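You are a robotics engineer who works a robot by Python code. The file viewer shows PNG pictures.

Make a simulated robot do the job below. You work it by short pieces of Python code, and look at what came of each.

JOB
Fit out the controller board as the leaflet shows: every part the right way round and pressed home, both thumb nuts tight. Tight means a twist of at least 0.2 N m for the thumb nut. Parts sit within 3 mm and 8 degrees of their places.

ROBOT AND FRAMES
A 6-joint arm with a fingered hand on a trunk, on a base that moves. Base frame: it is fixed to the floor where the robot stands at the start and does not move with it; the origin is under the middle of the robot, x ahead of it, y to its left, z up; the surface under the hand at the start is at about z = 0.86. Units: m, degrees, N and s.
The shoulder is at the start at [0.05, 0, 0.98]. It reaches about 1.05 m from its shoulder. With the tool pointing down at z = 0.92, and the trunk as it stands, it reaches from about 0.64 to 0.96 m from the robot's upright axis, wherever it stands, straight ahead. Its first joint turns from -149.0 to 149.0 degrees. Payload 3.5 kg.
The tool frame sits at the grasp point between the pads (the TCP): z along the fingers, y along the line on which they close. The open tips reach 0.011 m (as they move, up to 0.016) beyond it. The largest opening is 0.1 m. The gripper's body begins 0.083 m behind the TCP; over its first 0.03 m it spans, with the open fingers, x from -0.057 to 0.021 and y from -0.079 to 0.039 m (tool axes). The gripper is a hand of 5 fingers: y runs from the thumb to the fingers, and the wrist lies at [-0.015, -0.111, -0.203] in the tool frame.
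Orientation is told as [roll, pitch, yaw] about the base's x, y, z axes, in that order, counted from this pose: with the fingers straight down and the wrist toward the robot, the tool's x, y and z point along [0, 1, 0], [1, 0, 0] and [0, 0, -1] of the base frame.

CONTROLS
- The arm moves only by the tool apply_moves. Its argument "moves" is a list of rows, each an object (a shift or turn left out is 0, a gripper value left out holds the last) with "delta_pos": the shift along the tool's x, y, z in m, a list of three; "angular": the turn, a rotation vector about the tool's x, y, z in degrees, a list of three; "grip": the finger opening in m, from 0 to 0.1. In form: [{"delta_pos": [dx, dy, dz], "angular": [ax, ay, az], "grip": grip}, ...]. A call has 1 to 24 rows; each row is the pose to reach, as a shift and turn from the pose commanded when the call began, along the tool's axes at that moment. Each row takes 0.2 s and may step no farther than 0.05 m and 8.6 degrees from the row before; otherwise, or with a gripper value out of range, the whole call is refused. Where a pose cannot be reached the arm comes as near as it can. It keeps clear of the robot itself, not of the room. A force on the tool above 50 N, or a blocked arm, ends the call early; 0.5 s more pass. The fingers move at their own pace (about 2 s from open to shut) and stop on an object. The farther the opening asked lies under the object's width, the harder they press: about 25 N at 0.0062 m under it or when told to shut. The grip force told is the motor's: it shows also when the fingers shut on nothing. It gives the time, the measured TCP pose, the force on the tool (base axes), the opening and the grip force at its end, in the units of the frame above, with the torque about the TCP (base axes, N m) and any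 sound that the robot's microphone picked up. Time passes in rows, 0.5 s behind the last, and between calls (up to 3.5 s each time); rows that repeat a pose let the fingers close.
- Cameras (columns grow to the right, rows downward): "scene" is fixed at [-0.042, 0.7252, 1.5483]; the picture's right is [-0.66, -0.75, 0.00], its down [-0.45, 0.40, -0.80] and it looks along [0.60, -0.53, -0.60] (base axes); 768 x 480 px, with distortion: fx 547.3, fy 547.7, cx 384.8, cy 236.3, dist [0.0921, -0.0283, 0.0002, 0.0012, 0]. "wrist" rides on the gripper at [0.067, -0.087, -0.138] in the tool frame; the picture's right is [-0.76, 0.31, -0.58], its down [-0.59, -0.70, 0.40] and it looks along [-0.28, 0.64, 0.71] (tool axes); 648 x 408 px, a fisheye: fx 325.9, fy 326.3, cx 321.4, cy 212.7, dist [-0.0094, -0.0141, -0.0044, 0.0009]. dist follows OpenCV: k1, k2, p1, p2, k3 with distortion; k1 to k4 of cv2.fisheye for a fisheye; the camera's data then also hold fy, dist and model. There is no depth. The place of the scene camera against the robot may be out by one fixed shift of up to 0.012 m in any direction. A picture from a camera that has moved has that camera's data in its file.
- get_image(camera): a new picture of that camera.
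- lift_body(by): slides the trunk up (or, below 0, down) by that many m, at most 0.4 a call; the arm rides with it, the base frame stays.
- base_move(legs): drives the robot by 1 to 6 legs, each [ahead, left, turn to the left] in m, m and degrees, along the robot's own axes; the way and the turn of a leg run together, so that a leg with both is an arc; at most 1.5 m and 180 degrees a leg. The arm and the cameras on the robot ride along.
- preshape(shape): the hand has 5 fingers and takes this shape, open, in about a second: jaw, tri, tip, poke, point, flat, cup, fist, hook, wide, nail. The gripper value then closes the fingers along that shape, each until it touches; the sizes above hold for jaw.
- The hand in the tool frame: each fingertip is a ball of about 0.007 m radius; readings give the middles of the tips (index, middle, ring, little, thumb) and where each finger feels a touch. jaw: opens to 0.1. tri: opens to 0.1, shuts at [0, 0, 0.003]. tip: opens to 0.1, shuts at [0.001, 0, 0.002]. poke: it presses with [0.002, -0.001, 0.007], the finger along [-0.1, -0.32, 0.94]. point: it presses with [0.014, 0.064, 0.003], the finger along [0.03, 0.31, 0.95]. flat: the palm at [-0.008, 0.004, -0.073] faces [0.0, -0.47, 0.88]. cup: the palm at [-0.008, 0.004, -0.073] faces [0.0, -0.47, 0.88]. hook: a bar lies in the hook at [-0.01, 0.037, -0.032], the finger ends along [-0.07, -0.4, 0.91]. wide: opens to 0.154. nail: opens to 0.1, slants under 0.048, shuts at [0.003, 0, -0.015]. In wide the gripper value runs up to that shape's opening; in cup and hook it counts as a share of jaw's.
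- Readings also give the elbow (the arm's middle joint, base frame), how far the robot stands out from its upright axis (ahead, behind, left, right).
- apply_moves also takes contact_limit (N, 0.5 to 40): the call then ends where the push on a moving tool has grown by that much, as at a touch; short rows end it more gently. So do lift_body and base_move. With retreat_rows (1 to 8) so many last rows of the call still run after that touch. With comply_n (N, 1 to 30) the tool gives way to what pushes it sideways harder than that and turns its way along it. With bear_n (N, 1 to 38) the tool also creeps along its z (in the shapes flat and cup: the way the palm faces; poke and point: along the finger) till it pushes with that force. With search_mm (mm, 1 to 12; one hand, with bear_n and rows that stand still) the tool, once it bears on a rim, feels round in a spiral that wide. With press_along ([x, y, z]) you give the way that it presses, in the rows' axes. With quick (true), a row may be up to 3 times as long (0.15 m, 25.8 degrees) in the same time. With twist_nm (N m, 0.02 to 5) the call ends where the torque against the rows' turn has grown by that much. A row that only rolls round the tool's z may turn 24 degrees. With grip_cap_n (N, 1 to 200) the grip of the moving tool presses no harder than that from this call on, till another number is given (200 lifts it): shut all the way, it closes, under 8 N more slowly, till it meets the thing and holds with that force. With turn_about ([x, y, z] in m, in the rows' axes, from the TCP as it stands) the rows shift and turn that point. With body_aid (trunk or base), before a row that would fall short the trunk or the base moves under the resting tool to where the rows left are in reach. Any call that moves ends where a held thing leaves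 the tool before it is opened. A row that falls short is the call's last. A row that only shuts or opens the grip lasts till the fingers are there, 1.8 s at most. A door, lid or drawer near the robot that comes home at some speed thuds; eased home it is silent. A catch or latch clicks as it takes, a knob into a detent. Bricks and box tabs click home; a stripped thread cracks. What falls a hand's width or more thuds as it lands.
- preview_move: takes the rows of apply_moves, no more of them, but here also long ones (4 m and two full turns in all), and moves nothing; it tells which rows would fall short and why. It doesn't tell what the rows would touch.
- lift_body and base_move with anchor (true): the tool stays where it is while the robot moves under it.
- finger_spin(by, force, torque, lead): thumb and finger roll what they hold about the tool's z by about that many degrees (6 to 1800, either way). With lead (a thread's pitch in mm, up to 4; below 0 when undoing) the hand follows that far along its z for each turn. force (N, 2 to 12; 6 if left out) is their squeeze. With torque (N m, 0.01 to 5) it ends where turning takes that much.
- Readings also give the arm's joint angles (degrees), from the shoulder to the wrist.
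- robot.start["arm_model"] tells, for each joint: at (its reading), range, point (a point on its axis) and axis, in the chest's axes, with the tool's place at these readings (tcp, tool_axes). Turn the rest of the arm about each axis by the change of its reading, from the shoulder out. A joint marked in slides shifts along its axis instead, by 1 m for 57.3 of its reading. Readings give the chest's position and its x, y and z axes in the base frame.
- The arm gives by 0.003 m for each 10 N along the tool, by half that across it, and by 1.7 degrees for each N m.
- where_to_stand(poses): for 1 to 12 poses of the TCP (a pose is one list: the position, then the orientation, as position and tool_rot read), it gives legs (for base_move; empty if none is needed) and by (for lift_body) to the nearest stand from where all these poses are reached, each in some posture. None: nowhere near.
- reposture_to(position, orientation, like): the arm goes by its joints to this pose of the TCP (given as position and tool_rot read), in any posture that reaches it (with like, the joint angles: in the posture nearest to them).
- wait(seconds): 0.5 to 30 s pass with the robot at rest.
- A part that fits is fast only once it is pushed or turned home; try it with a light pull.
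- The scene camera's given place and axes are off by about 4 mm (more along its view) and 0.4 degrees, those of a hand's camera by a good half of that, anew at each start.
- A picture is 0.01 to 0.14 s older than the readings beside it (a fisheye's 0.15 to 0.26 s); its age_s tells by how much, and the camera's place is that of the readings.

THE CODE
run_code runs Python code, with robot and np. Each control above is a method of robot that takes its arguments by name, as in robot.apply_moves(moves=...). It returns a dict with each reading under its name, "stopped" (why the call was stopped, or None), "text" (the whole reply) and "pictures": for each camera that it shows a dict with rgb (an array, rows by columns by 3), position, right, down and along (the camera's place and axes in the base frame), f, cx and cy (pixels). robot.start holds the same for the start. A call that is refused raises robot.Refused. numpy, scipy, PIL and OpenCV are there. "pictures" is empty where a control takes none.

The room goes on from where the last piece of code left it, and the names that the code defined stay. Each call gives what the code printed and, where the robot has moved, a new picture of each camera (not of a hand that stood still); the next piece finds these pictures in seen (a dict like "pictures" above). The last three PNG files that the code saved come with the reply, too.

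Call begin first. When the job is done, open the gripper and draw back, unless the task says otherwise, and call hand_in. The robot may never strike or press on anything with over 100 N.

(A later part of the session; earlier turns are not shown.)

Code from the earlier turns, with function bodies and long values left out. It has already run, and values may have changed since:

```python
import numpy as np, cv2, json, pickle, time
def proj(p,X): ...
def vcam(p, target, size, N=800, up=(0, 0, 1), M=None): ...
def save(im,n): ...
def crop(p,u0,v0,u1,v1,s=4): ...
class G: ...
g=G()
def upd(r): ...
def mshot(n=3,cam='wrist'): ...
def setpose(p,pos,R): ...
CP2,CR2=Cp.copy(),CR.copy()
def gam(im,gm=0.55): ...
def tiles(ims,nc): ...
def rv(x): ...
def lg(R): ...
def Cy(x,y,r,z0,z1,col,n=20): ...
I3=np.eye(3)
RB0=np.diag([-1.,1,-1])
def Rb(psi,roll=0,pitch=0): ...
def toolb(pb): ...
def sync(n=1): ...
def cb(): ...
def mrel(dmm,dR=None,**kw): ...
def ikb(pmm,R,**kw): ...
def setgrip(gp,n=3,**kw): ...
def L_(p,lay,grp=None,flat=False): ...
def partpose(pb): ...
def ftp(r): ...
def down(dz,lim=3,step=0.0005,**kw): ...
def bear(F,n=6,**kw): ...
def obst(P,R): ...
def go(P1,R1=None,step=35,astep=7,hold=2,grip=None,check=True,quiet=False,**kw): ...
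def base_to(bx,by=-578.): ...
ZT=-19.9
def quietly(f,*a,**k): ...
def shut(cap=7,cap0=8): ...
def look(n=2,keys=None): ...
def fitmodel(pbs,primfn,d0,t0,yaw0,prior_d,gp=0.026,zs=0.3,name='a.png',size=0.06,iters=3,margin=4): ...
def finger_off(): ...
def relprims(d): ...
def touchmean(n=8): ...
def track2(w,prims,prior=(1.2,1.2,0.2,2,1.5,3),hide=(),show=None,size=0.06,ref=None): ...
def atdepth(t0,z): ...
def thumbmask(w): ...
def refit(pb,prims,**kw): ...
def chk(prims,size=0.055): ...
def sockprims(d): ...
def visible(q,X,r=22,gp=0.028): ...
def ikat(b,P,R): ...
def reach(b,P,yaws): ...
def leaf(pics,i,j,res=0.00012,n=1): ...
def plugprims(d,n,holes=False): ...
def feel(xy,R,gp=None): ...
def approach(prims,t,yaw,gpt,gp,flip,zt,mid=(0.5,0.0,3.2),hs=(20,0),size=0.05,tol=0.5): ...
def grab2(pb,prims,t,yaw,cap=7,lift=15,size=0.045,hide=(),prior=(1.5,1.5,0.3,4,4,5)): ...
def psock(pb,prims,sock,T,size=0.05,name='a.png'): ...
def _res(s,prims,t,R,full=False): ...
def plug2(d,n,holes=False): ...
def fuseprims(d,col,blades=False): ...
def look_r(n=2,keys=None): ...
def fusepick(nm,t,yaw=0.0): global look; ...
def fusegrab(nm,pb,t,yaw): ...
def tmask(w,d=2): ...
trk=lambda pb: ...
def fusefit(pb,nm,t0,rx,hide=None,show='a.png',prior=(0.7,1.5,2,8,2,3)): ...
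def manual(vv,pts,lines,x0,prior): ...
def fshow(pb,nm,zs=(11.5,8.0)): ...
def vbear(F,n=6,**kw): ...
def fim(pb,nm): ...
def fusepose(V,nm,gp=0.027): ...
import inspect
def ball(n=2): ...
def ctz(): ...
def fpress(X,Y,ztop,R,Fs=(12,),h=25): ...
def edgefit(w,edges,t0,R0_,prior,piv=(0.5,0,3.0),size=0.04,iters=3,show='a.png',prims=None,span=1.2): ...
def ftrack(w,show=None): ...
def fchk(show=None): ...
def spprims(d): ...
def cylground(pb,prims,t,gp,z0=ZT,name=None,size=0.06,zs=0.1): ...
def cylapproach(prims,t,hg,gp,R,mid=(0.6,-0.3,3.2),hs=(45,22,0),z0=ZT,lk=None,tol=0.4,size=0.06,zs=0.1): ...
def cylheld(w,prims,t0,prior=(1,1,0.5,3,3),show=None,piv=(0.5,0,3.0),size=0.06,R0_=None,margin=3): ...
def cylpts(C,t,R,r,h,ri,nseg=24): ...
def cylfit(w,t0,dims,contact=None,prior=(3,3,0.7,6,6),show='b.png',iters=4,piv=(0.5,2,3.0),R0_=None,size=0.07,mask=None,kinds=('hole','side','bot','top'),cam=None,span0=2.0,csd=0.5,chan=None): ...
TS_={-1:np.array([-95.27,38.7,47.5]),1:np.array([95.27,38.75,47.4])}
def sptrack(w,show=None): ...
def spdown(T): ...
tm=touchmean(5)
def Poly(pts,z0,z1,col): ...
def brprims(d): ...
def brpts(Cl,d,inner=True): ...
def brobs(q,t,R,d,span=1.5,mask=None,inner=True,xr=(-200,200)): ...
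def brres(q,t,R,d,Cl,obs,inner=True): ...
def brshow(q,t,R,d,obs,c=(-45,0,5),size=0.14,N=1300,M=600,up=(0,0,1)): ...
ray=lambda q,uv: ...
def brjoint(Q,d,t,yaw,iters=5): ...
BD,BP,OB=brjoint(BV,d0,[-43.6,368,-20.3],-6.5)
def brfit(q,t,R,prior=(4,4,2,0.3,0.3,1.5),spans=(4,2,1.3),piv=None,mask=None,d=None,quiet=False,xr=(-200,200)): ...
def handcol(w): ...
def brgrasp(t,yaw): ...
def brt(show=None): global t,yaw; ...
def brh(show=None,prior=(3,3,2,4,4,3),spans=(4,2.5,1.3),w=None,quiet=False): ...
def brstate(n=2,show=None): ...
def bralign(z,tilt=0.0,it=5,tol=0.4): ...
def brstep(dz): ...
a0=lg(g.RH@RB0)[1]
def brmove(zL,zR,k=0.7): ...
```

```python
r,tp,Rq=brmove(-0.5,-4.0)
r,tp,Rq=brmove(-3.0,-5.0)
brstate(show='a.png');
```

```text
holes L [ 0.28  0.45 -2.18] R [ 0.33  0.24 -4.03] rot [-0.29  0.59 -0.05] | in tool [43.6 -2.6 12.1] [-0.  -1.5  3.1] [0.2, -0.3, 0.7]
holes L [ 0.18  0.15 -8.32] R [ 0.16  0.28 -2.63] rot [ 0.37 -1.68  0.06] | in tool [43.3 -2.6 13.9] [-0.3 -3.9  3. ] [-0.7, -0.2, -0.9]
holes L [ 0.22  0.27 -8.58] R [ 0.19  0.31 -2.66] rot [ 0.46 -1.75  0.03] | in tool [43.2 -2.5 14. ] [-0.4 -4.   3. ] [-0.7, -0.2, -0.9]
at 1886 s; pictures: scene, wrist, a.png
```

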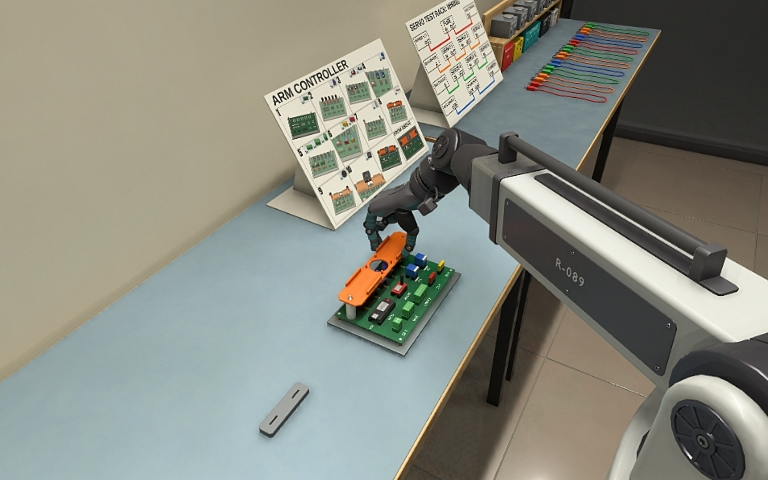

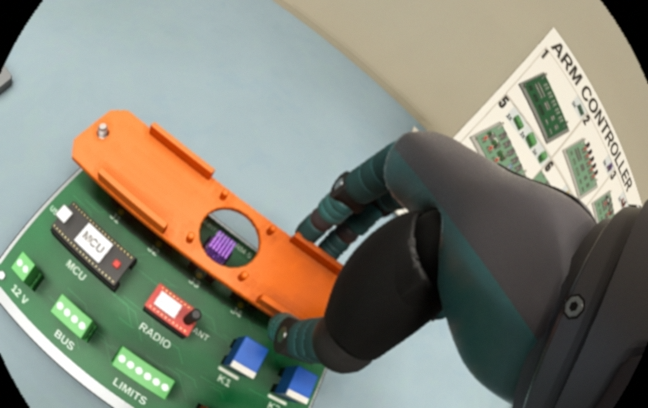

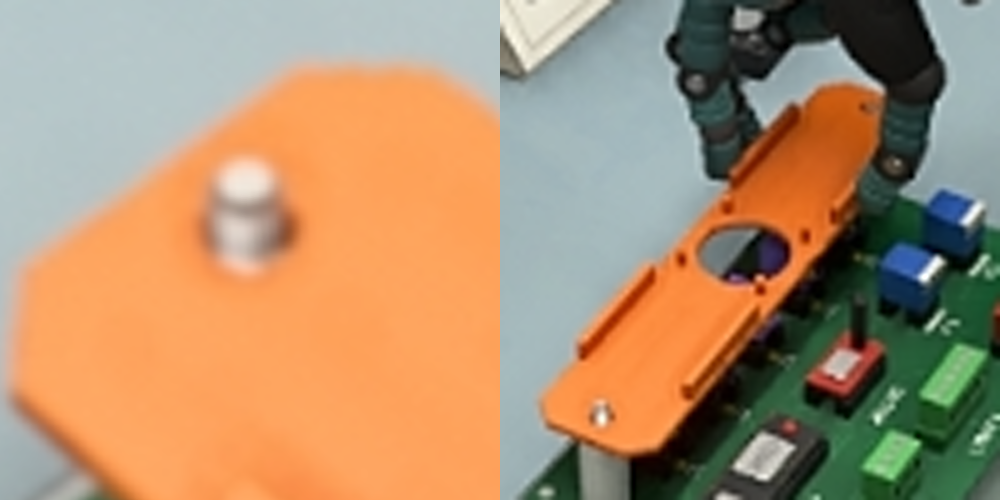

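```python
r,tp,Rq=brmove(-8.0,-6.0)
r,tp,Rq=brmove(-9.0,-9.0)
brstate(show='a.png');
```

```text
holes L [ 0.17 -0.07 -8.19] R [ 0.22  0.06 -5.61] rot [ 0.53 -0.75  0.06] | in tool [43.2 -2.5 14.1] [-0.5 -4.   3. ] [-0.4, -0.1, 0.2]
holes L [  0.02  -0.42 -10.08] R [ 0.08 -0.22 -8.91] rot [ 0.31 -0.32  0.07] | in tool [43.2 -2.6 14.1] [-0.5 -4.   3. ] [0.3, -0.2, 0.2]
holes L [  0.03  -0.38 -10.15] R [ 0.08 -0.26 -8.84] rot [ 0.23 -0.36  0.05] | in tool [43.2 -2.6 14.1] [-0.4 -4.   3. ] [0.3, -0.2, 0.2]
at 1890 s; pictures: scene, wrist, a.png
```

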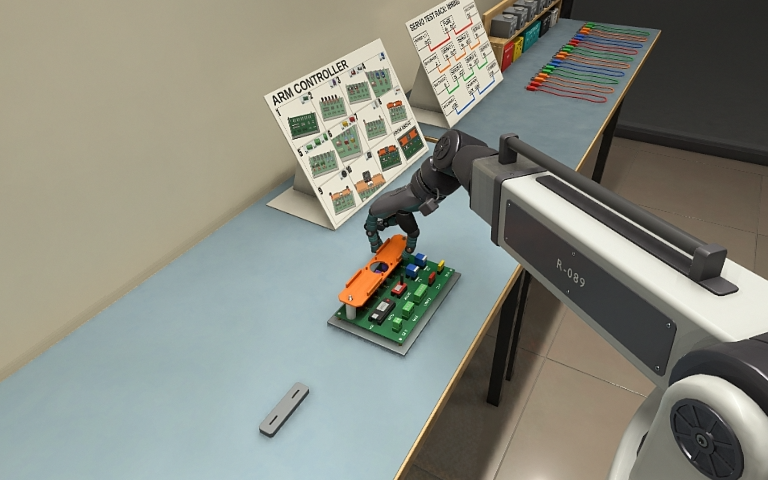

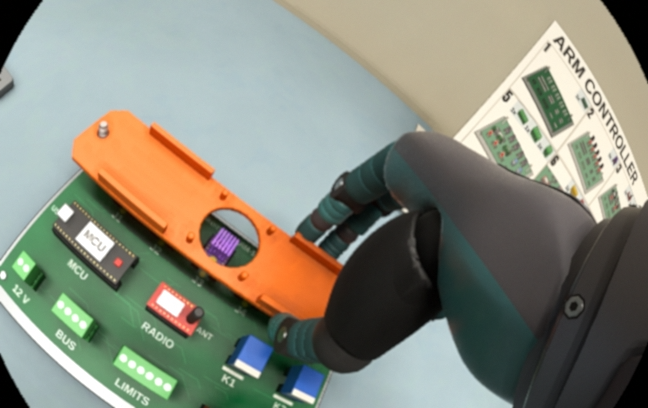

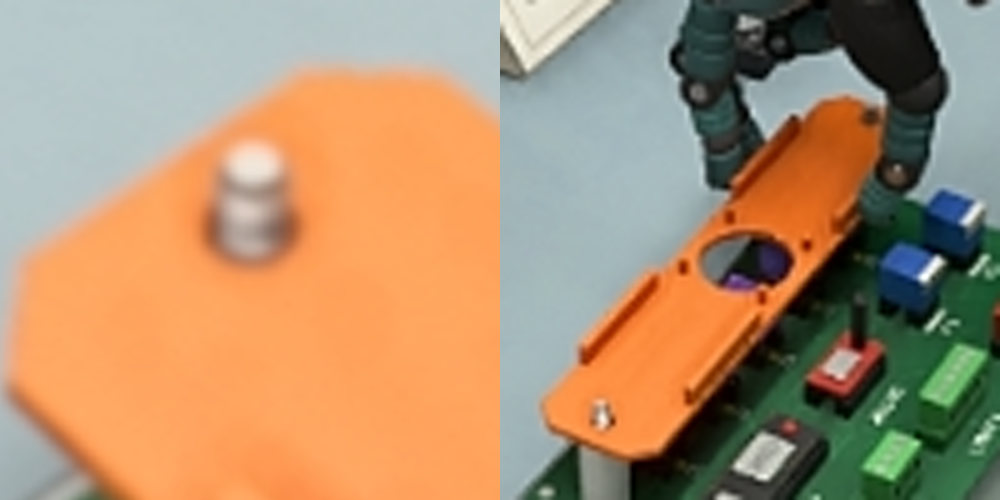

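```python
r=down(6,lim=2,step=0.0005); brstate(); r=bear(4,5); brstate()
r=mrel([0,0,0.8],hold=1,quiet=True)
for cap in (6,4,2,1): r=setgrip(0.0,3,grip_cap_n=cap)
r=setgrip(0.058,5); print(ftp(r),r.get('touch'))
r=mrel([0,0,35],step=0.004,contact_limit=2,quiet=True,grip_cap_n=7); print(r['stopped']); sync(1)
pb=look(3); tb,Rq,obs=brfit(pb,[0,38.7,36],I3,mask=handcol(pb),prior=(2,2,2,2,2,1)); print(lg(Rq))
save(brshow(pb,tb,Rq,BD,obs,c=(-10,0,5),size=0.24,M=700),'a.png')
```

```text
stopped: stopped in row 5: the force on the tool changed by as much as was asked; the commanded pos
t=1891.2 idx [ 8.2 24.1  4.1] th [  0.6 -31.3   3.1] gf 10.4 touch [[9.2, 19.1, 4.4], [-1.1, -26.9, 2.6]] F [-0.3, 0.3, -0.4] Fb [-0.4 -0.2 -0.4] []
holes L [  0.3    0.05 -10.23] R [ 0.36 -0.15 -9.76] rot [ 0.12 -0.11 -0.05] | in tool [43.4 -2.5 13.7] [-0.4 -3.8  3.1] [-0.3, 0.3, -0.4]
bear 4 t=1892.4 idx [ 8.2 24.1  4.1] th [  0.6 -31.3   3.1] gf 10.0 touch [[8.8, 19.6, 3.4], [-1.2, -27.2, 2.4]] F [0.5, -1.6, 4.2] mean [0.17, -0.36, 2.67] | []
holes L [ -0.42  -0.32 -10.34] R [-0.36  0.03 -9.67] rot [-0.15 -0.17  0.12] | in tool [43.2 -2.6 13.8] [-0.2 -4.1  2.8] [0.5, -1.6, 4.2]
t=1899.1 idx [ 9.  35.6  3.5] th [  0.1 -38.6   3. ] gf 0.1 touch None F [-0.4, -0.4, -0.1] None
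None
bridge [-0.3  38.01 37.66] dx [-0.3  -0.69  1.66  0.5  -0.24 -0.1 ] sd [0.14 0.2  0.4  0.36 0.26 0.14] n 192 rms 0.87
[ 0.4952 -0.2398 -0.0965]
at 1901 s; pictures: scene, wrist, a.png
```

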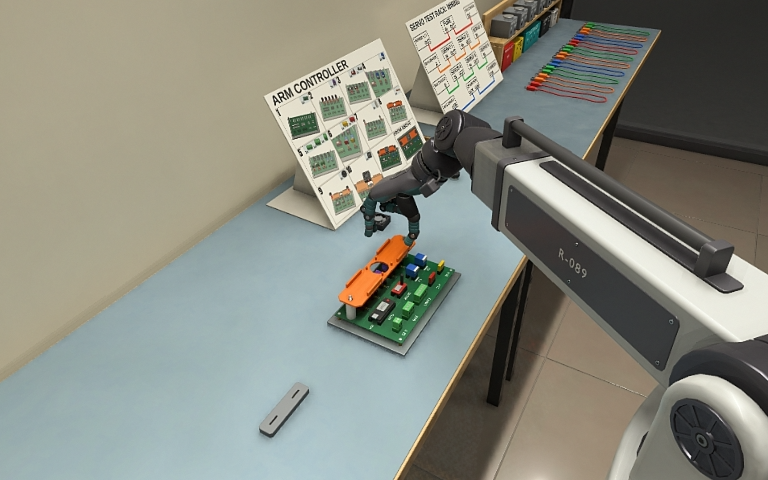

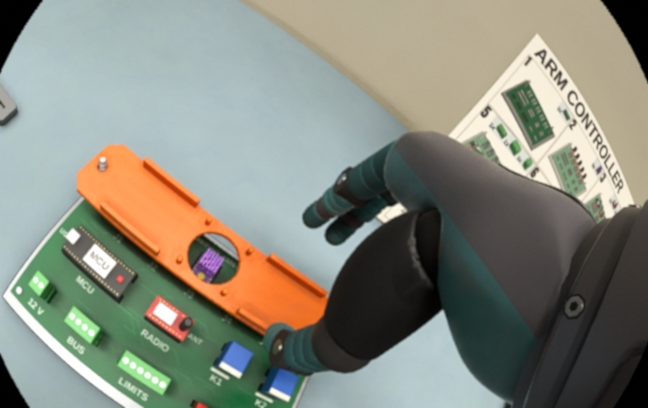

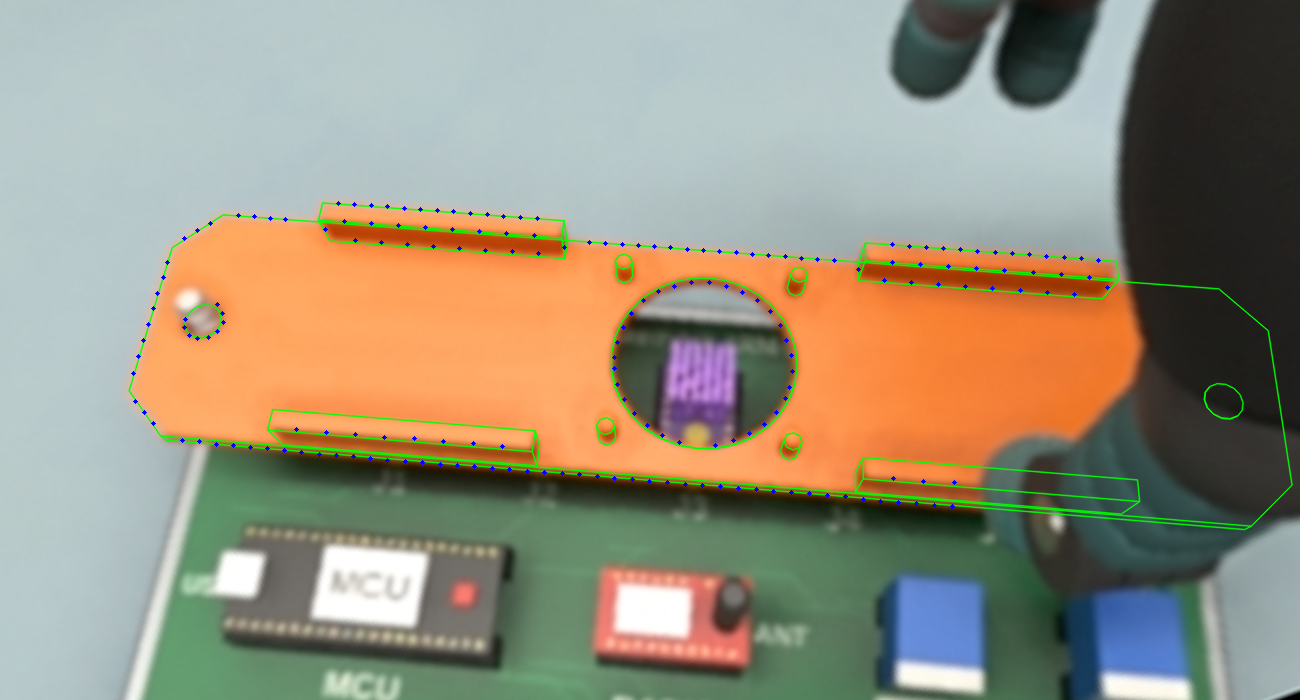

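```python
go([43,38,130],Rb(0),quiet=True,hold=0); r=upd(robot.preshape(shape='tip')); r=setgrip(0.036,3,grip_cap_n=7)
Y=(-120,-90,-60,-30,0,30,60,90,120)
for b in [(-400,-578),(-300,-578),(-200,-578),(0,-578),(100,-578),(200,-578),(300,-578),(400,-578)]:
    print(b,'\n  n1',reach(b,[444,86,-8],Y),'\n  n2',reach(b,[530,-14,-8],Y),'\n  L ',reach(b,[-95,38.7,55],Y),'\n  R ',reach(b,[95,38.7,55],Y))
```

```text
(-400, -578) 
  n1 -120:- -90:- -60:- -30:- 0:- 30:- 60:- 90:- 120:- 
  n2 -120:- -90:- -60:- -30:- 0:- 30:- 60:- 90:- 120:- 
  L  -120:0.64/92 -90:0.59/73 -60:0.55/55 -30:0.54/46 0:0.56/55 30:0.61/72 60:0.67/90 90:0.72/106 120:- 
  R  -120:0.73/84 -90:0.67/65 -60:0.65/50 -30:0.65/49 0:0.69/62 30:0.74/80 60:0.80/97 90:- 120:-
(-300, -578) 
  n1 -120:- -90:- -60:- -30:- 0:- 30:- 60:- 90:- 120:- 
  n2 -120:- -90:- -60:- -30:- 0:- 30:- 60:- 90:- 120:- 
  L  -120:0.62/97 -90:0.56/79 -60:0.52/60 -30:0.49/47 0:0.51/51 30:0.55/67 60:0.61/86 90:0.67/102 120:- 
  R  -120:0.68/88 -90:0.62/69 -60:0.59/52 -30:0.58/47 0:0.62/58 30:0.67/76 60:0.73/94 90:0.77/109 120:-
(-200, -578) 
  n1 -120:- -90:- -60:0.79/45 -30:0.80/47 0:- 30:- 60:- 90:- 120:- 
  n2 -120:- -90:0.80/54 -60:0.79/44 -30:- 0:- 30:- 60:- 90:- 120:- 
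  L  -120:0.61/102 -90:0.56/85 -60:0.50/65 -30:- 0:- 30:0.51/61 60:0.57/80 90:0.62/97 120:0.67/111 
  R  -120:0.64/93 -90:0.58/74 -60:0.54/56 -30:0.53/46 0:0.55/54 30:0.60/72 60:0.66/90 90:0.71/106 120:-
(0, -578) 
  n1 -120:0.75/84 -90:0.70/64 -60:0.66/47 -30:0.66/43 0:0.69/54 30:0.74/73 60:0.80/91 90:- 120:- 
  n2 -120:0.71/77 -90:0.66/58 -60:0.64/43 -30:0.65/45 0:0.69/60 30:0.74/79 60:0.80/96 90:- 120:- 
  L  -120:0.64/111 -90:0.59/97 -60:0.53/79 -30:0.49/59 0:- 30:- 60:0.53/67 90:0.58/86 120:0.64/102 
  R  -120:0.61/103 -90:0.56/86 -60:0.50/66 -30:- 0:- 30:0.51/61 60:0.56/79 90:0.62/97 120:0.66/111
(100, -578) 
  n1 -120:0.71/88 -90:0.65/68 -60:0.61/50 -30:0.60/41 0:0.63/50 30:0.68/68 60:0.74/87 90:0.79/103 120:- 
  n2 -120:0.66/81 -90:0.60/61 -60:0.57/44 -30:0.58/42 0:0.61/56 30:0.67/75 60:0.72/93 90:0.77/107 120:- 
  L  -120:- -90:0.63/102 -60:0.58/85 -30:0.52/65 0:0.49/49 30:0.50/48 60:0.54/62 90:0.59/80 120:0.65/97 
  R  -120:0.62/108 -90:0.57/92 -60:0.51/73 -30:- 0:- 30:0.49/55 60:0.54/73 90:0.59/91 120:0.64/107
(200, -578) 
  n1 -120:0.68/92 -90:0.62/73 -60:0.58/53 -30:0.56/41 0:0.58/46 30:0.62/63 60:0.68/82 90:0.73/99 120:0.77/111 
  n2 -120:0.61/85 -90:0.56/65 -60:0.52/46 -30:0.52/39 0:0.54/51 30:0.59/70 60:0.65/88 90:0.70/104 120:- 
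  L  -120:- -90:0.69/106 -60:0.63/90 -30:0.58/71 0:0.54/53 30:0.53/46 60:0.56/57 90:0.61/75 120:0.67/93 
  R  -120:0.65/112 -90:0.59/98 -60:0.54/79 -30:0.49/60 0:- 30:- 60:0.53/67 90:0.58/85 120:0.64/102
(300, -578) 
  n1 -120:0.67/96 -90:0.61/79 -60:0.56/59 -30:0.53/42 0:0.54/42 30:0.58/58 60:0.64/77 90:0.69/94 120:0.73/108 
  n2 -120:0.58/90 -90:0.53/71 -60:- -30:- 0:0.49/45 30:0.53/64 60:0.59/83 90:0.64/99 120:0.68/111 
  L  -120:- -90:0.75/110 -60:0.70/94 -30:0.64/75 0:0.60/57 30:0.58/47 60:0.60/53 90:0.65/70 120:0.71/88 
  R  -120:- -90:0.64/103 -60:0.58/85 -30:0.53/66 0:0.50/49 30:0.50/47 60:0.54/61 90:0.59/80 120:0.65/97
(400, -578) 
  n1 -120:0.67/101 -90:0.61/84 -60:0.56/64 -30:0.52/46 0:0.52/40 30:0.55/52 60:0.60/71 90:0.66/89 120:0.71/104 
  n2 -120:0.57/95 -90:0.51/77 -60:- -30:- 0:- 30:- 60:0.54/77 90:0.59/94 120:0.63/107 
  L  -120:- -90:- -60:0.77/98 -30:0.71/79 0:0.66/61 30:0.64/48 60:0.66/51 90:0.70/66 120:0.76/84 
  R  -120:- -90:0.69/107 -60:0.64/90 -30:0.58/71 0:0.54/53 30:0.54/46 60:0.56/56 90:0.62/74 120:0.67/92
at 1906 s; pictures: scene, wrist
```

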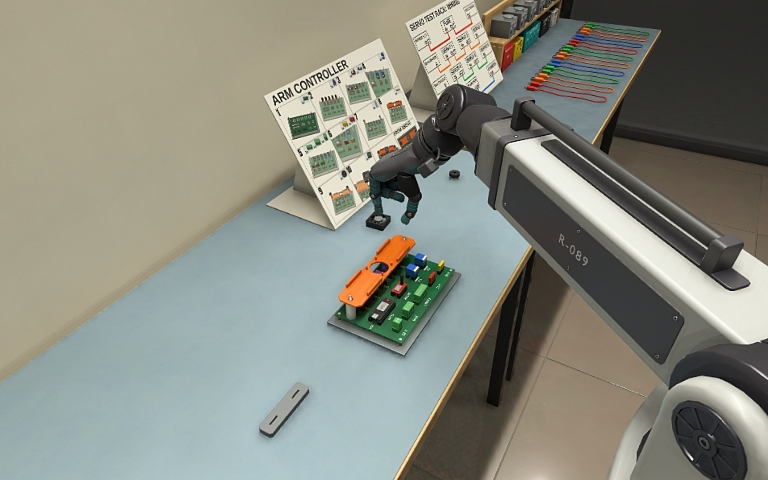

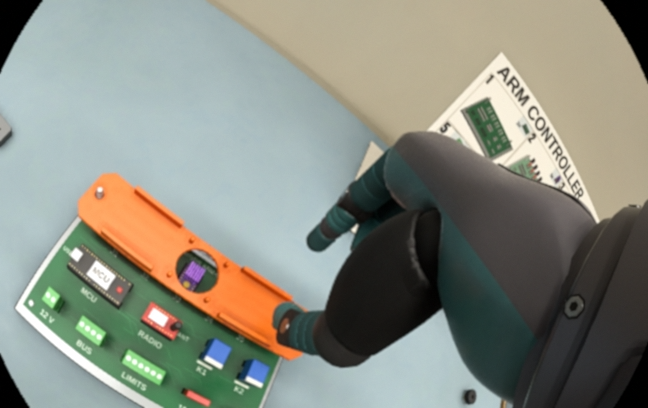

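```python
go([-40,70,150],Rb(0),quiet=True,hold=0)
w=base_to(-250,-578); w=base_to(320,-578)
NV=[]
for yaw,off,z in [(0,(30,10),45),(50,(30,10),45),(-50,(35,0),45),(0,(20,60),25)]:
    try:
        R=Rb(yaw); P=np.array([444,86,z])-R@[off[0],off[1],0]; go(P,R,quiet=True); NV.append(look_r(4))
    except RuntimeError as e: print(yaw,e)
save(tiles([gam(vcam(q,[0.444,0.086,-0.014],0.06,500)['rgb'],0.5) for q in NV],len(NV)),'a.png')
```

```text
base [-249. -579.] [-0.1387, 0.2829, 18.6] tool [-24.4  15.4 151.3]
base [ 322. -578.] [0.0461, -0.2585, 18.8] tool [547.1  15.1 150. ]
0 out of reach {'yaw': -19.6, 'el': -10.6, 'L': 0.478, 'bend': 45.3, 'ok': False}
at 1919 s; pictures: scene, wrist, a.png
```

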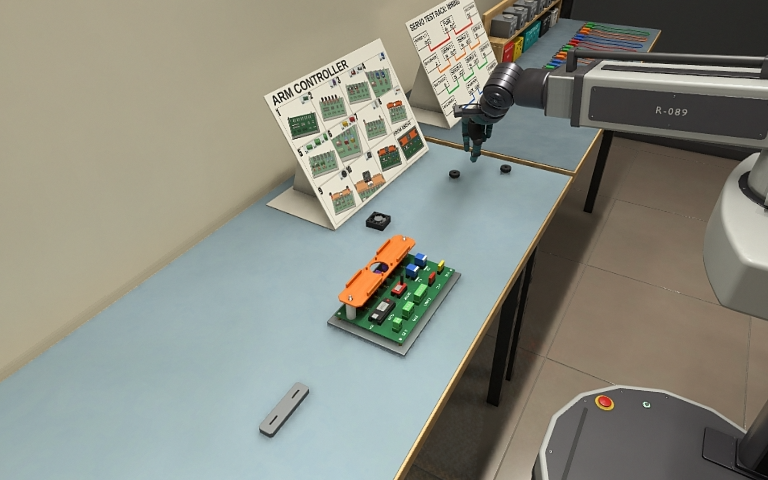

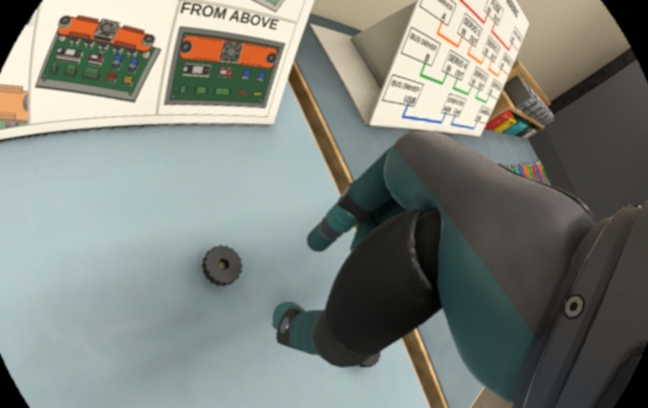

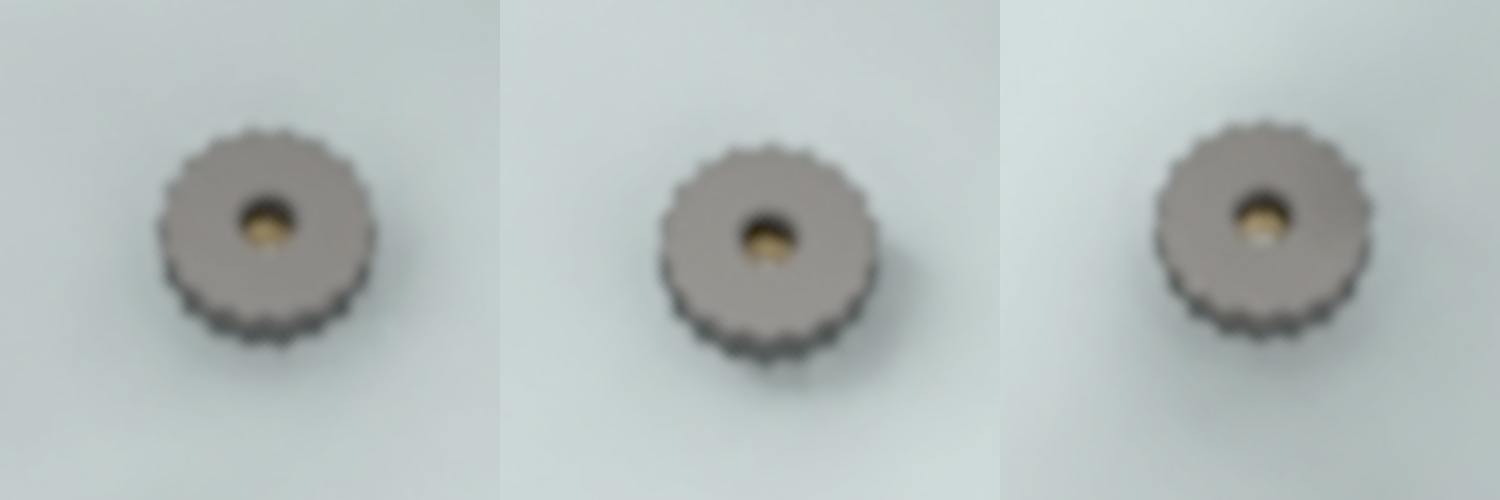

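```python
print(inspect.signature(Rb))
R=Rb(60,pitch=-25); P=np.array([530,60,20.]); print(R.round(2), (R@np.array([61,-86,-140.])).round(), ikb(P,R), obst(P,R))
R=Rb(60,pitch=25); print((R@np.array([61,-86,-140.])).round(), ikb(P,R), obst(P,R))
R=Rb(60,roll=25); print((R@np.array([61,-86,-140.])).round(), ikb(P,R), obst(P,R))
R=Rb(60,roll=-25); print((R@np.array([61,-86,-140.])).round(), ikb(P,R), obst(P,R))
s=mshot(6,'scene'); save(crop(s,440,158,520,188,16),'a.png')
```

```text
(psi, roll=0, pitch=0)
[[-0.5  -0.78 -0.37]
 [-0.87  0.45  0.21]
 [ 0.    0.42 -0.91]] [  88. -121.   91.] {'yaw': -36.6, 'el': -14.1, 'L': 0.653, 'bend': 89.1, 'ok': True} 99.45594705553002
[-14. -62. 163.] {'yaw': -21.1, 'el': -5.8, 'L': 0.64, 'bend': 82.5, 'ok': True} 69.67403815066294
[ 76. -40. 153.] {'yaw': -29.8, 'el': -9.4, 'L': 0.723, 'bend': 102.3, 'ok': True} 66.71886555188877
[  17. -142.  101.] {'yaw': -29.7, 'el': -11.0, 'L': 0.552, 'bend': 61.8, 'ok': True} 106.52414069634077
at 1919 s; pictures: a.png
```

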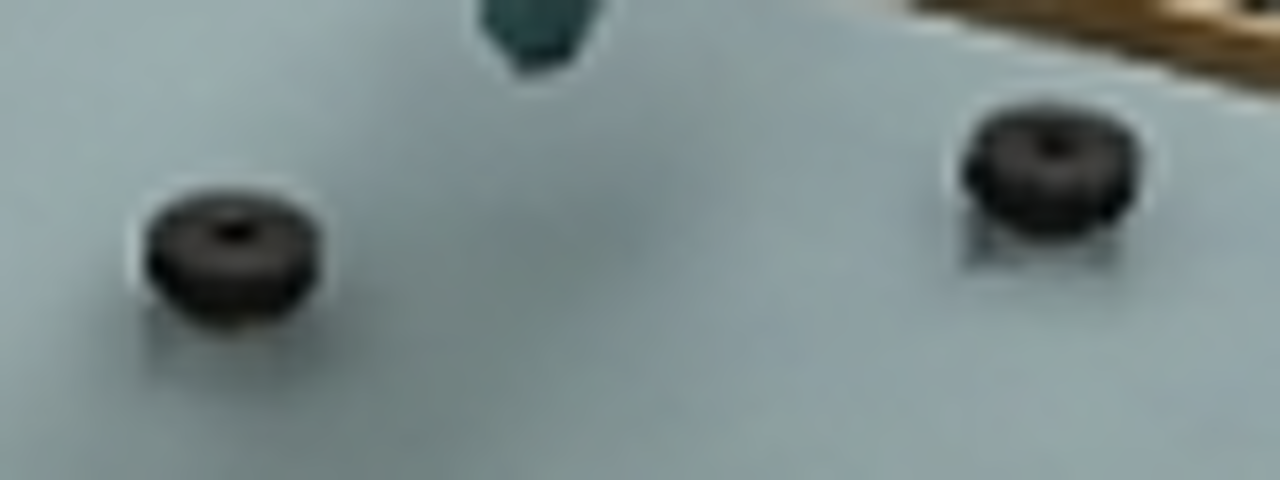

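```python
w=NV[0]; best=[]
Xn=np.array([444,86,-14.])
for yaw in (-60,-30,0,30,60,90):
  for pitch in (-25,-40):
    for roll in (0,-15,-30):
      R=Rb(yaw,roll=roll,pitch=pitch)
      for dx in range(-120,121,30):
        for dy in range(-120,61,30):
            P=np.array([444+dx,86+dy,35.]); C=P+R@(CP2*1e3)
            q=setpose(w,C*1e-3,R@CR2); uv=proj(q,Xn[None]*1e-3)[0]; d=Xn-C; el=np.degrees(np.arctan2(-d[2],np.hypot(d[0],d[1])))
            if not(60<uv[0]<255 and 60<uv[1]<340) or C[2]<55 or d@q['along']<0: continue
            best.append((el+np.linalg.norm(d)*0.08,el,np.linalg.norm(d),yaw,roll,pitch,P,C))
best.sort(key=lambda a:a[0]); n=0
for b in best:
    R=Rb(b[3],roll=b[4],pitch=b[5]); k=ikb(b[6],R)
    if k['ok'] and obst(b[6],R)>40:
        wr=b[6]+R@[-15,-111,-203]; print(np.round(b[1:6],0),b[6],b[7].round(),'wrist',wr.round(),k); n+=1
        if n>8: break
```

```text
[ 19. 256.  90. -15. -40.] [534. 116.  35.] [676.  21.  71.] wrist [748.  78. 117.] {'yaw': -35.1, 'el': -15.0, 'L': 0.767, 'bend': 108.4, 'ok': True}
[ 20. 251. -60. -15. -40.] [384.  26.  35.] [213.  37.  71.] wrist [180. -48. 117.] {'yaw': 16.5, 'el': -21.7, 'L': 0.539, 'bend': 84.4, 'ok': True}
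[ 19. 259. -60. -15. -40.] [384.  -4.  35.] [213.   7.  71.] wrist [180. -78. 117.] {'yaw': 17.5, 'el': -22.9, 'L': 0.512, 'bend': 85.1, 'ok': True}
[ 19. 259.  30. -15. -40.] [534.  26.  35.] [ 523. -145.   71.] wrist [ 608. -178.  117.] {'yaw': -39.3, 'el': -23.8, 'L': 0.494, 'bend': 55.3, 'ok': True}
[ 19. 262.  60. -15. -40.] [534.  56.  35.] [610. -98.  71.] wrist [700. -84. 117.] {'yaw': -40.4, 'el': -18.8, 'L': 0.617, 'bend': 84.6, 'ok': True}
[ 20. 247. -60. -15. -40.] [384.  56.  35.] [213.  67.  71.] wrist [180. -18. 117.] {'yaw': 15.5, 'el': -20.6, 'L': 0.565, 'bend': 83.7, 'ok': True}
[ 20. 247.  60. -15. -40.] [564. 116.  35.] [640. -38.  71.] wrist [730. -24. 117.] {'yaw': -39.0, 'el': -17.1, 'L': 0.679, 'bend': 83.6, 'ok': True}
[ 19. 263.  60. -15. -40.] [564.  86.  35.] [640. -68.  71.] wrist [730. -54. 117.] {'yaw': -40.7, 'el': -17.6, 'L': 0.657, 'bend': 85.1, 'ok': True}
[ 19. 265.  90. -15. -40.] [534.  86.  35.] [676.  -9.  71.] wrist [748.  48. 117.] {'yaw': -36.4, 'el': -15.5, 'L': 0.744, 'bend': 109.5, 'ok': True}
at 1919 s; pictures: none, as the robot has not moved
```

```python
go([500,60,90],Rb(0),quiet=True,hold=0); go([534,56,90],Rb(60),quiet=True,hold=0)
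R=Rb(60,roll=-15,pitch=-40); go([534,56,80],R,quiet=True,hold=0); r=go([534,56,40],R,quiet=True,step=10); q=look_r(5); NV.append(q)
go([534,56,90],R,quiet=True,hold=0); go([480,60,90],Rb(30),quiet=True,hold=0)
save(np.hstack([gam(vcam(q,X,0.05,600)['rgb'],0.6) for X in ([0.445,0.086,-0.014],[0.530,-0.014,-0.014])]),'a.png')
```

```text
at 1929 s; pictures: scene, wrist, a.png
```

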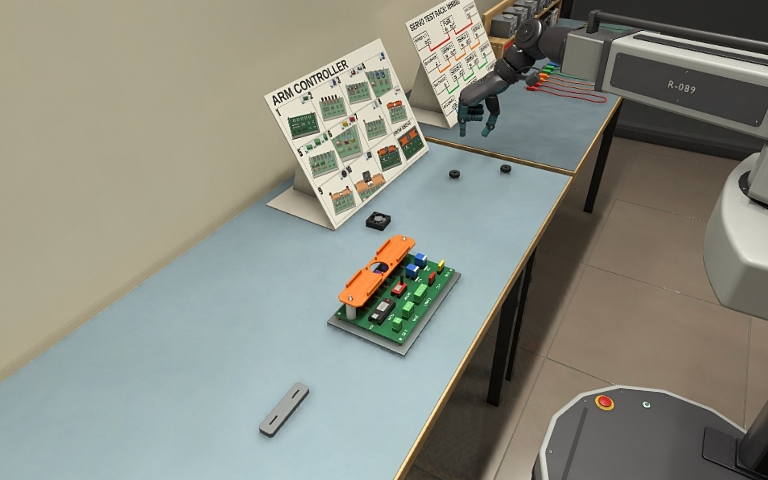

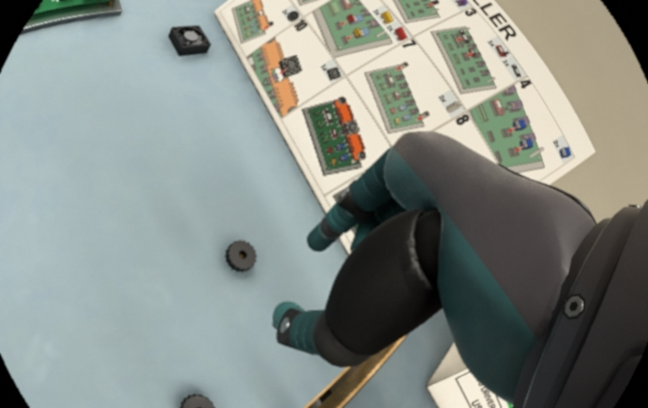

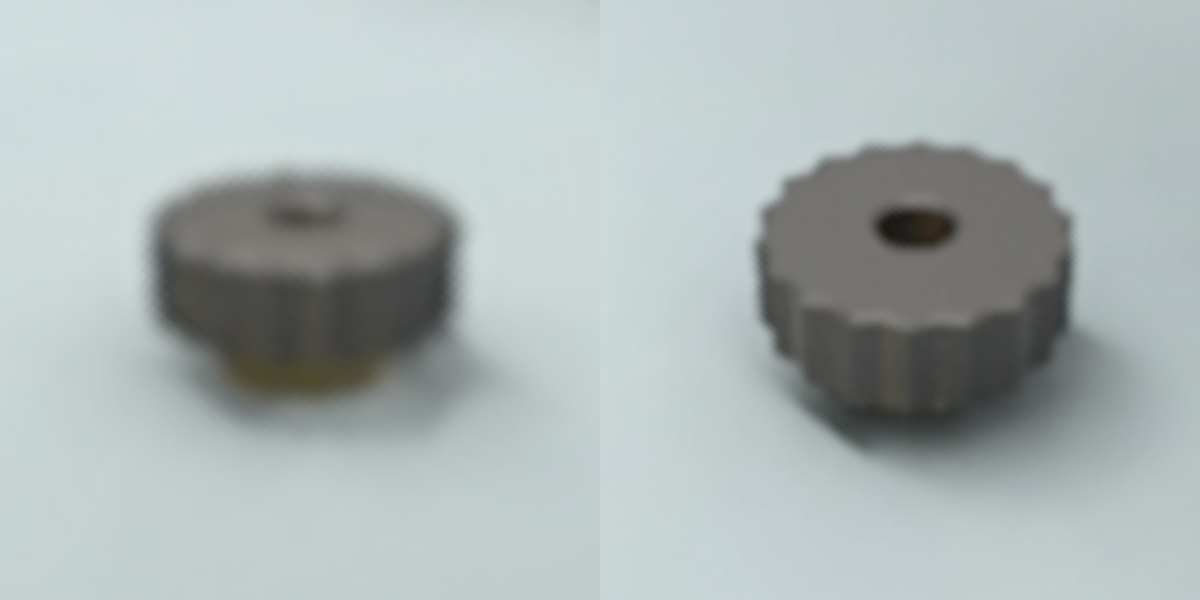

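```python
def nutprims(d):
    r,z0,z1,rc,ri=d
    return [L_(Cy(0,0,rc,0,z0,(90,80,30),16),0,'collar'),L_(Cy(0,0,r,z0,z1,(45,45,45),24),1,'head'),L_(Cy(0,0,r,z1-0.05,z1,(80,75,72),24),2,'top',True),L_(Cy(0,0,ri,z1,z1+0.05,(50,35,20),14),3,'hole',True)]
xn=fitmodel(NV,nutprims,[12.5,5,13,6.8,3.4],[446,85,ZT],0,[1,2,2,1,0.6],gp=0.036,zs=0.1,size=0.045)
NUT=nutprims(xn[4:]); t2=cylground(NV[-1],NUT,[530,-14],0.036,name='b.png',size=0.045)
```

```text
pose [445.97  84.94 -19.91  -1.56] dims [12.35  5.28 12.9   6.37  3.65] sd [0.03 0.16 0.12 0.37 0.06] [2.3 2.7 3.2 4.1]
cyl [530.89 -13.19 -19.78] [0.11 0.11 0.09] [2.6] reading
at 1929 s; pictures: a.png, b.png
```

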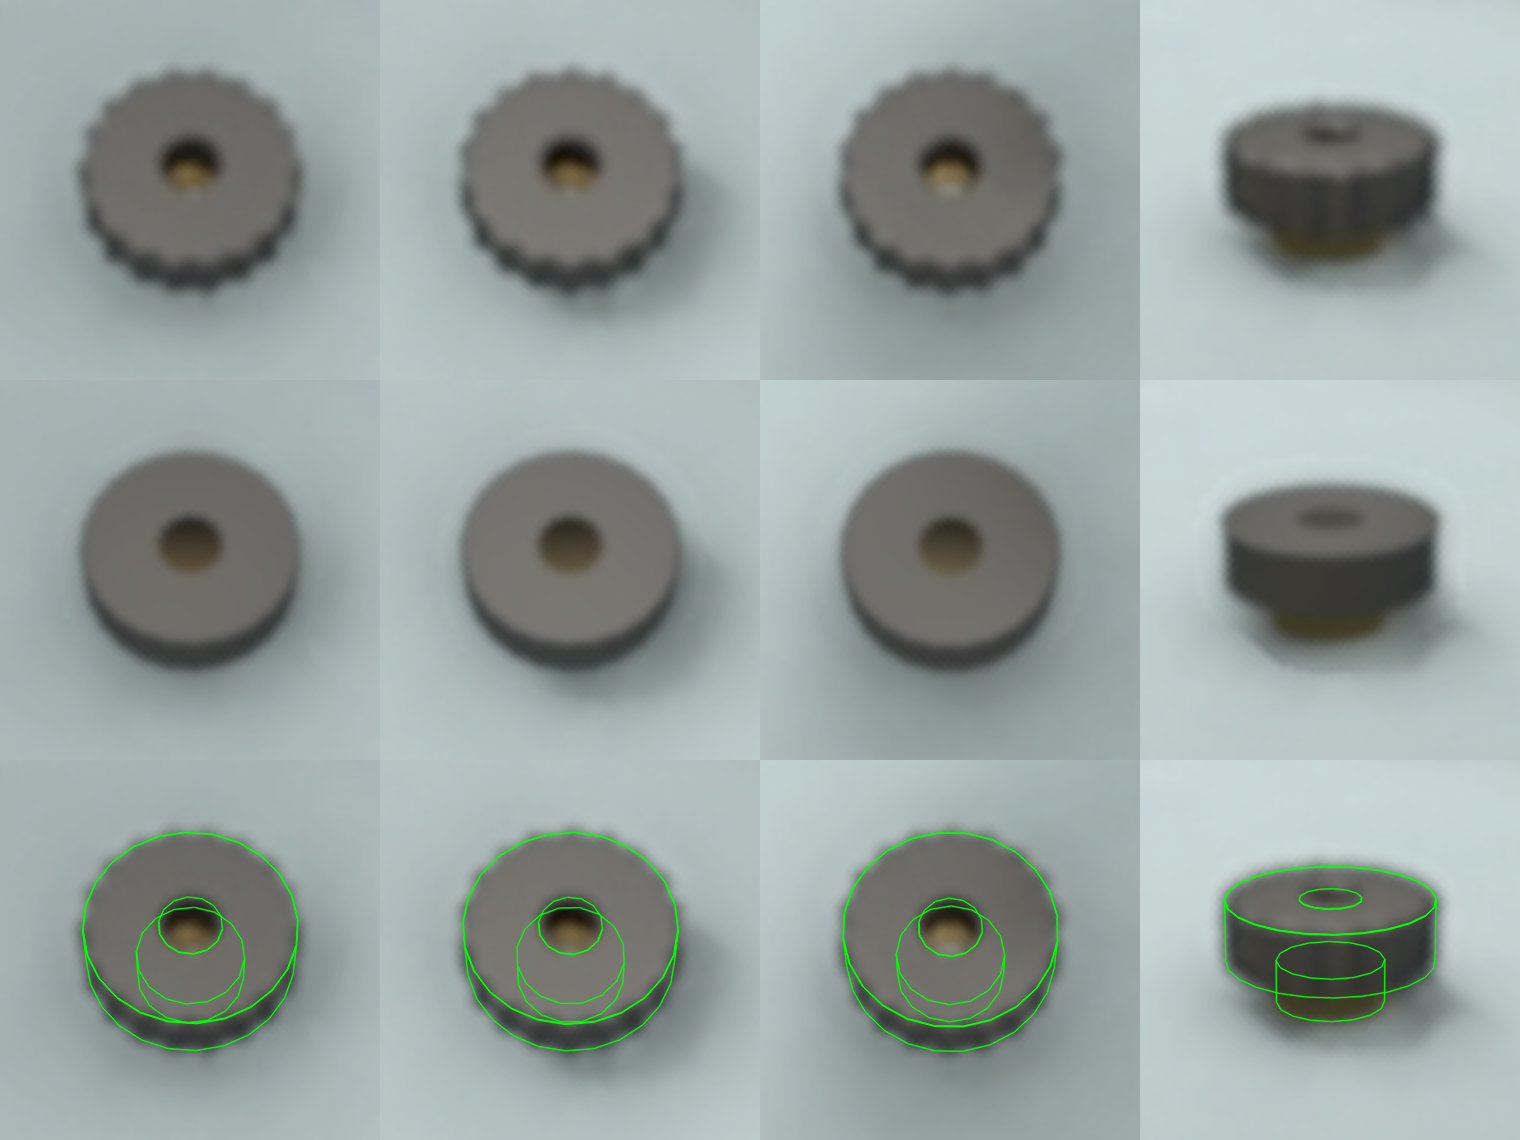

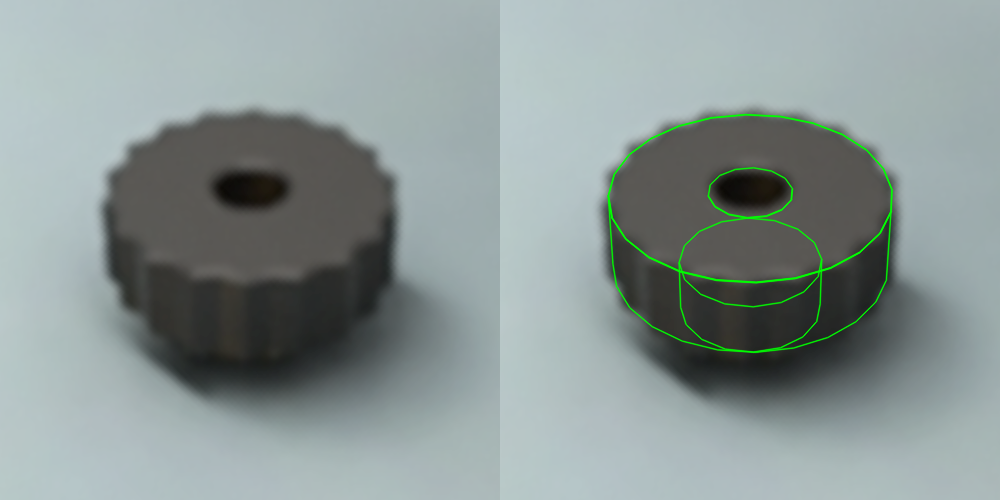

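```python
NUT=nutprims([12.5,5.2,13.1,6.5,3.45])
def nutpick(xy,yaw,gp=0.035):
    R=Rb(yaw); go([xy[0],xy[1],50],R,quiet=True,hold=0,grip=gp)
    pb,t=cylapproach(NUT,xy,12.5,gp,R,mid=(0.5,0.8,3.2),hs=(35,15,0),size=0.05)
    r=down(7,lim=1.5,step=0.0005); r=bear(2,4); P,Rr=cb(); tc=[a for a in r.get('touch',[]) if a]
    if not tc: r=bear(2.5,4); P,Rr=cb(); tc=[a for a in r['touch'] if a]
    zt=min((P+Rr@(np.array(a)*1e3))[2] for a in tc); print('table at',round(zt,2),tc)
    r=mrel([0,0,1.0],hold=2,quiet=True)
    for i in range(4):
        pb=look_r(3); t=cylground(pb,NUT,t,gp,zt,name='a.png',size=0.05); p,Rt=toolb(pb); th=Rt.T@(t-p*1e3); print('in tool',th.round(2),ftp(g.r))
        d=th-[0.5,0.8,0]; d[2]=0
        if abs(d).max()<0.5 or i==3: break
        r=mrel(Rt@d*0.8,hold=3,quiet=True)
    g.tH=th; g.RH=RB0.T.copy(); return pb,t
pb,t=nutpick([446,85],20)
```

```text
cyl [447.11  87.84 -19.93] [0.07 0.1  0.1 ] [2.5] reading
cyl [446.14  84.98 -19.98] [0.06 0.1  0.1 ] [2.2] reading
cyl [446.78  86.34 -19.96] [0.06 0.11 0.1 ] [2.1] reading
cyl [446.57  86.56 -19.97] [0.06 0.11 0.1 ] [2.1] reading
cyl [446.91  87.   -19.97] [0.06 0.11 0.1 ] [2.2] reading
cyl [446.91  87.02 -19.97] [0.06 0.11 0.1 ] [2.2] reading
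cyl [446.95  87.72 -19.92] [0.06 0.11 0.1 ] [2.2] reading
cyl [446.95  87.73 -19.93] [0.06 0.11 0.1 ] [2.2] reading
in tool [ 0.55  1.26 16.15] t=1937.5 idx [ 0.1 25.4  3.5] th [  0.6 -25.9   2.9] gf 0.0 touch None F [0.2, 0.0, -0.6]
stopped: stopped in row 11: the force on the tool changed by as much as was asked; the commanded po
t=1940.2 idx [ 0.1 25.4  3.5] th [ -0.2 -25.7   2.9] gf 0.0 touch None F [-0.4, 0.3, 0.2] Fb [-0.4 -0.3  0.2] []
bear 2 t=1941.1 idx [ 0.1 25.4  3.5] th [ -0.2 -25.7   2.9] gf 0.1 touch [None, [3.2, -26.3, 11.7]] F [1.0, -0.8, 2.6] mean [0.09, -0.4, 1.22] | []
table at -19.52 [[0.0032, -0.0263, 0.0117]]
cyl [446.52  86.79 -19.56] [0.06 0.11 0.1 ] [2.2] reading
in tool [ 1.44  1.36 11.97] t=1941.8 idx [ 0.1 25.4  3.5] th [  0.3 -26.1   2.8] gf 0.1 touch None F [0.4, -0.6, -0.1]
cyl [447.26  86.52 -19.57] [0.06 0.11 0.1 ] [2.1] reading
in tool [ 0.89  0.82 12.07] t=1942.7 idx [ 0.1 25.4  3.5] th [  0.3 -26.1   2.8] gf 0.1 touch None F [0.9, -0.3, -0.2]
at 1943 s; pictures: scene, wrist, a.png
```

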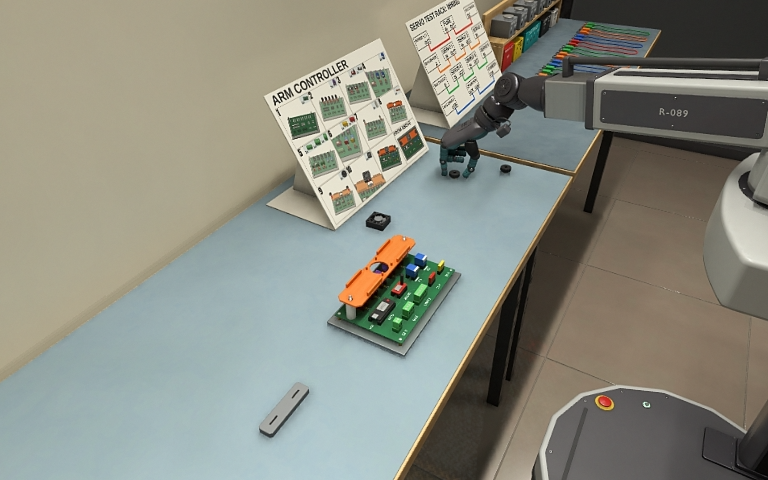

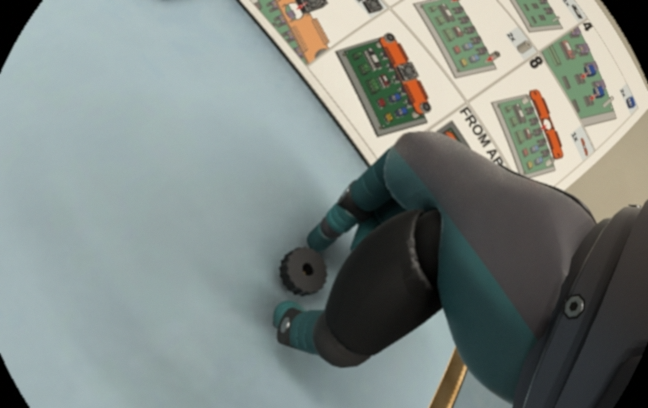

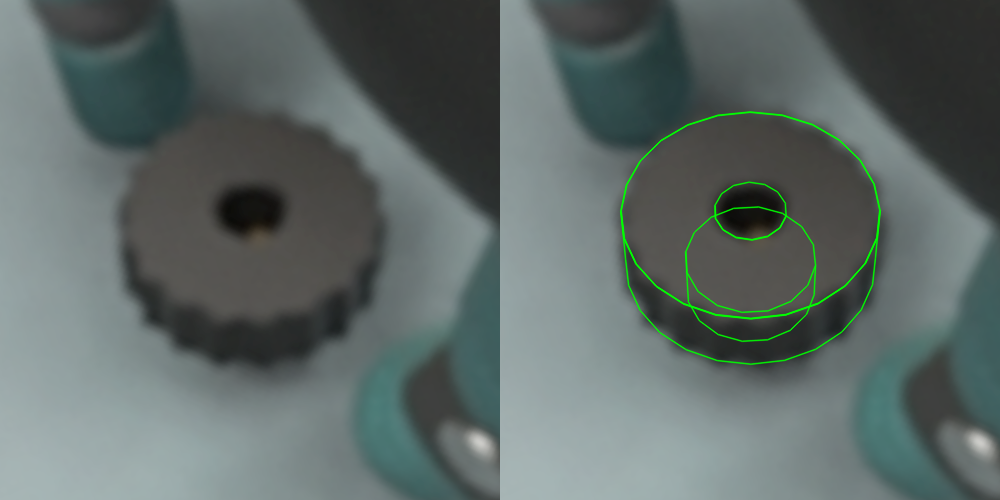

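```python
shut(7)
r=mrel([0,0,5],step=0.001,hold=1,quiet=True); print(ftp(r))
r=mrel([0,0,25],step=0.005,hold=2,quiet=True); print(ftp(r))
tm=touchmean(5); w=mshot(4)
g.ref=(np.array([*tm.mean(0)[:2],g.tH[2]]),RB0.T.copy()); g.mask=tmask(w,1)
track2(w,NUT,prior=(1,1,0.4,4,5,0.1),show='a.png',size=0.05)
```

```text
t=1944.7 idx [ 0.8 16.9  3.7] th [  0.  -18.6   3.6] gf 3.9 touch [[1.6, 11.6, 4.0], [3.0, -14.3, 5.6]] F [0.8, 0.6, 1.0]
t=1945.4 idx [ 0.8 16.9  3.7] th [  0.  -18.6   3.6] gf 3.3 touch [[2.3, 12.0, 4.1], [2.9, -15.5, 4.8]] F [-0.4, 0.1, 1.1]
t=1946.1 idx [ 0.8 16.9  3.7] th [  0.  -18.6   3.6] gf 3.6 touch [[1.6, 12.6, 4.1], [3.1, -15.1, 5.0]] F [0.4, -0.2, 1.3]
t=1946.8 idx [ 0.8 16.9  3.7] th [  0.  -18.6   3.6] gf 3.5 touch [[2.2, 11.8, 3.5], [3.3, -14.2, 5.4]] F [0.8, -0.9, 1.9]
t=1947.5 idx [ 0.8 16.9  3.7] th [  0.  -18.6   3.6] gf 3.6 touch [[2.6, 12.0, 3.7], [3.2, -14.8, 4.4]] F [0.2, 0.0, 1.5]
t=1948.2 idx [ 0.8 16.9  3.7] th [  0.  -18.6   3.6] gf 3.7 touch [[1.8, 11.8, 4.2], [3.5, -14.7, 4.6]] F [-0.3, 0.4, 0.6]
t=1948.9 idx [ 0.8 16.9  3.7] th [  0.  -18.6   3.6] gf 4.0 touch [[2.1, 12.4, 4.2], [3.2, -15.2, 5.1]] F [0.3, -0.2, 1.1]
t=1949.6 idx [ 0.8 16.9  3.7] th [  0.  -18.6   3.6] gf 3.6 touch [[2.2, 12.3, 4.5], [2.5, -15.6, 5.7]] F [1.1, 0.4, 1.0]
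t=1950.3 idx [ 0.8 16.9  3.7] th [  0.  -18.6   3.6] gf 3.3 touch [[2.1, 12.4, 4.0], [3.0, -15.3, 4.9]] F [0.9, 0.0, 1.8]
Traceback (most recent call last):
  File "code283", line 1, in <module>
    shut(7)
    ~~~~^^^
  File "code56", line 8, in shut
    else: raise RuntimeError('no grip')
          ^^^^^^^^^^^^^^^^^^^^^^^^^^^^^
RuntimeError: no grip
at 1950 s; pictures: scene, wrist
```

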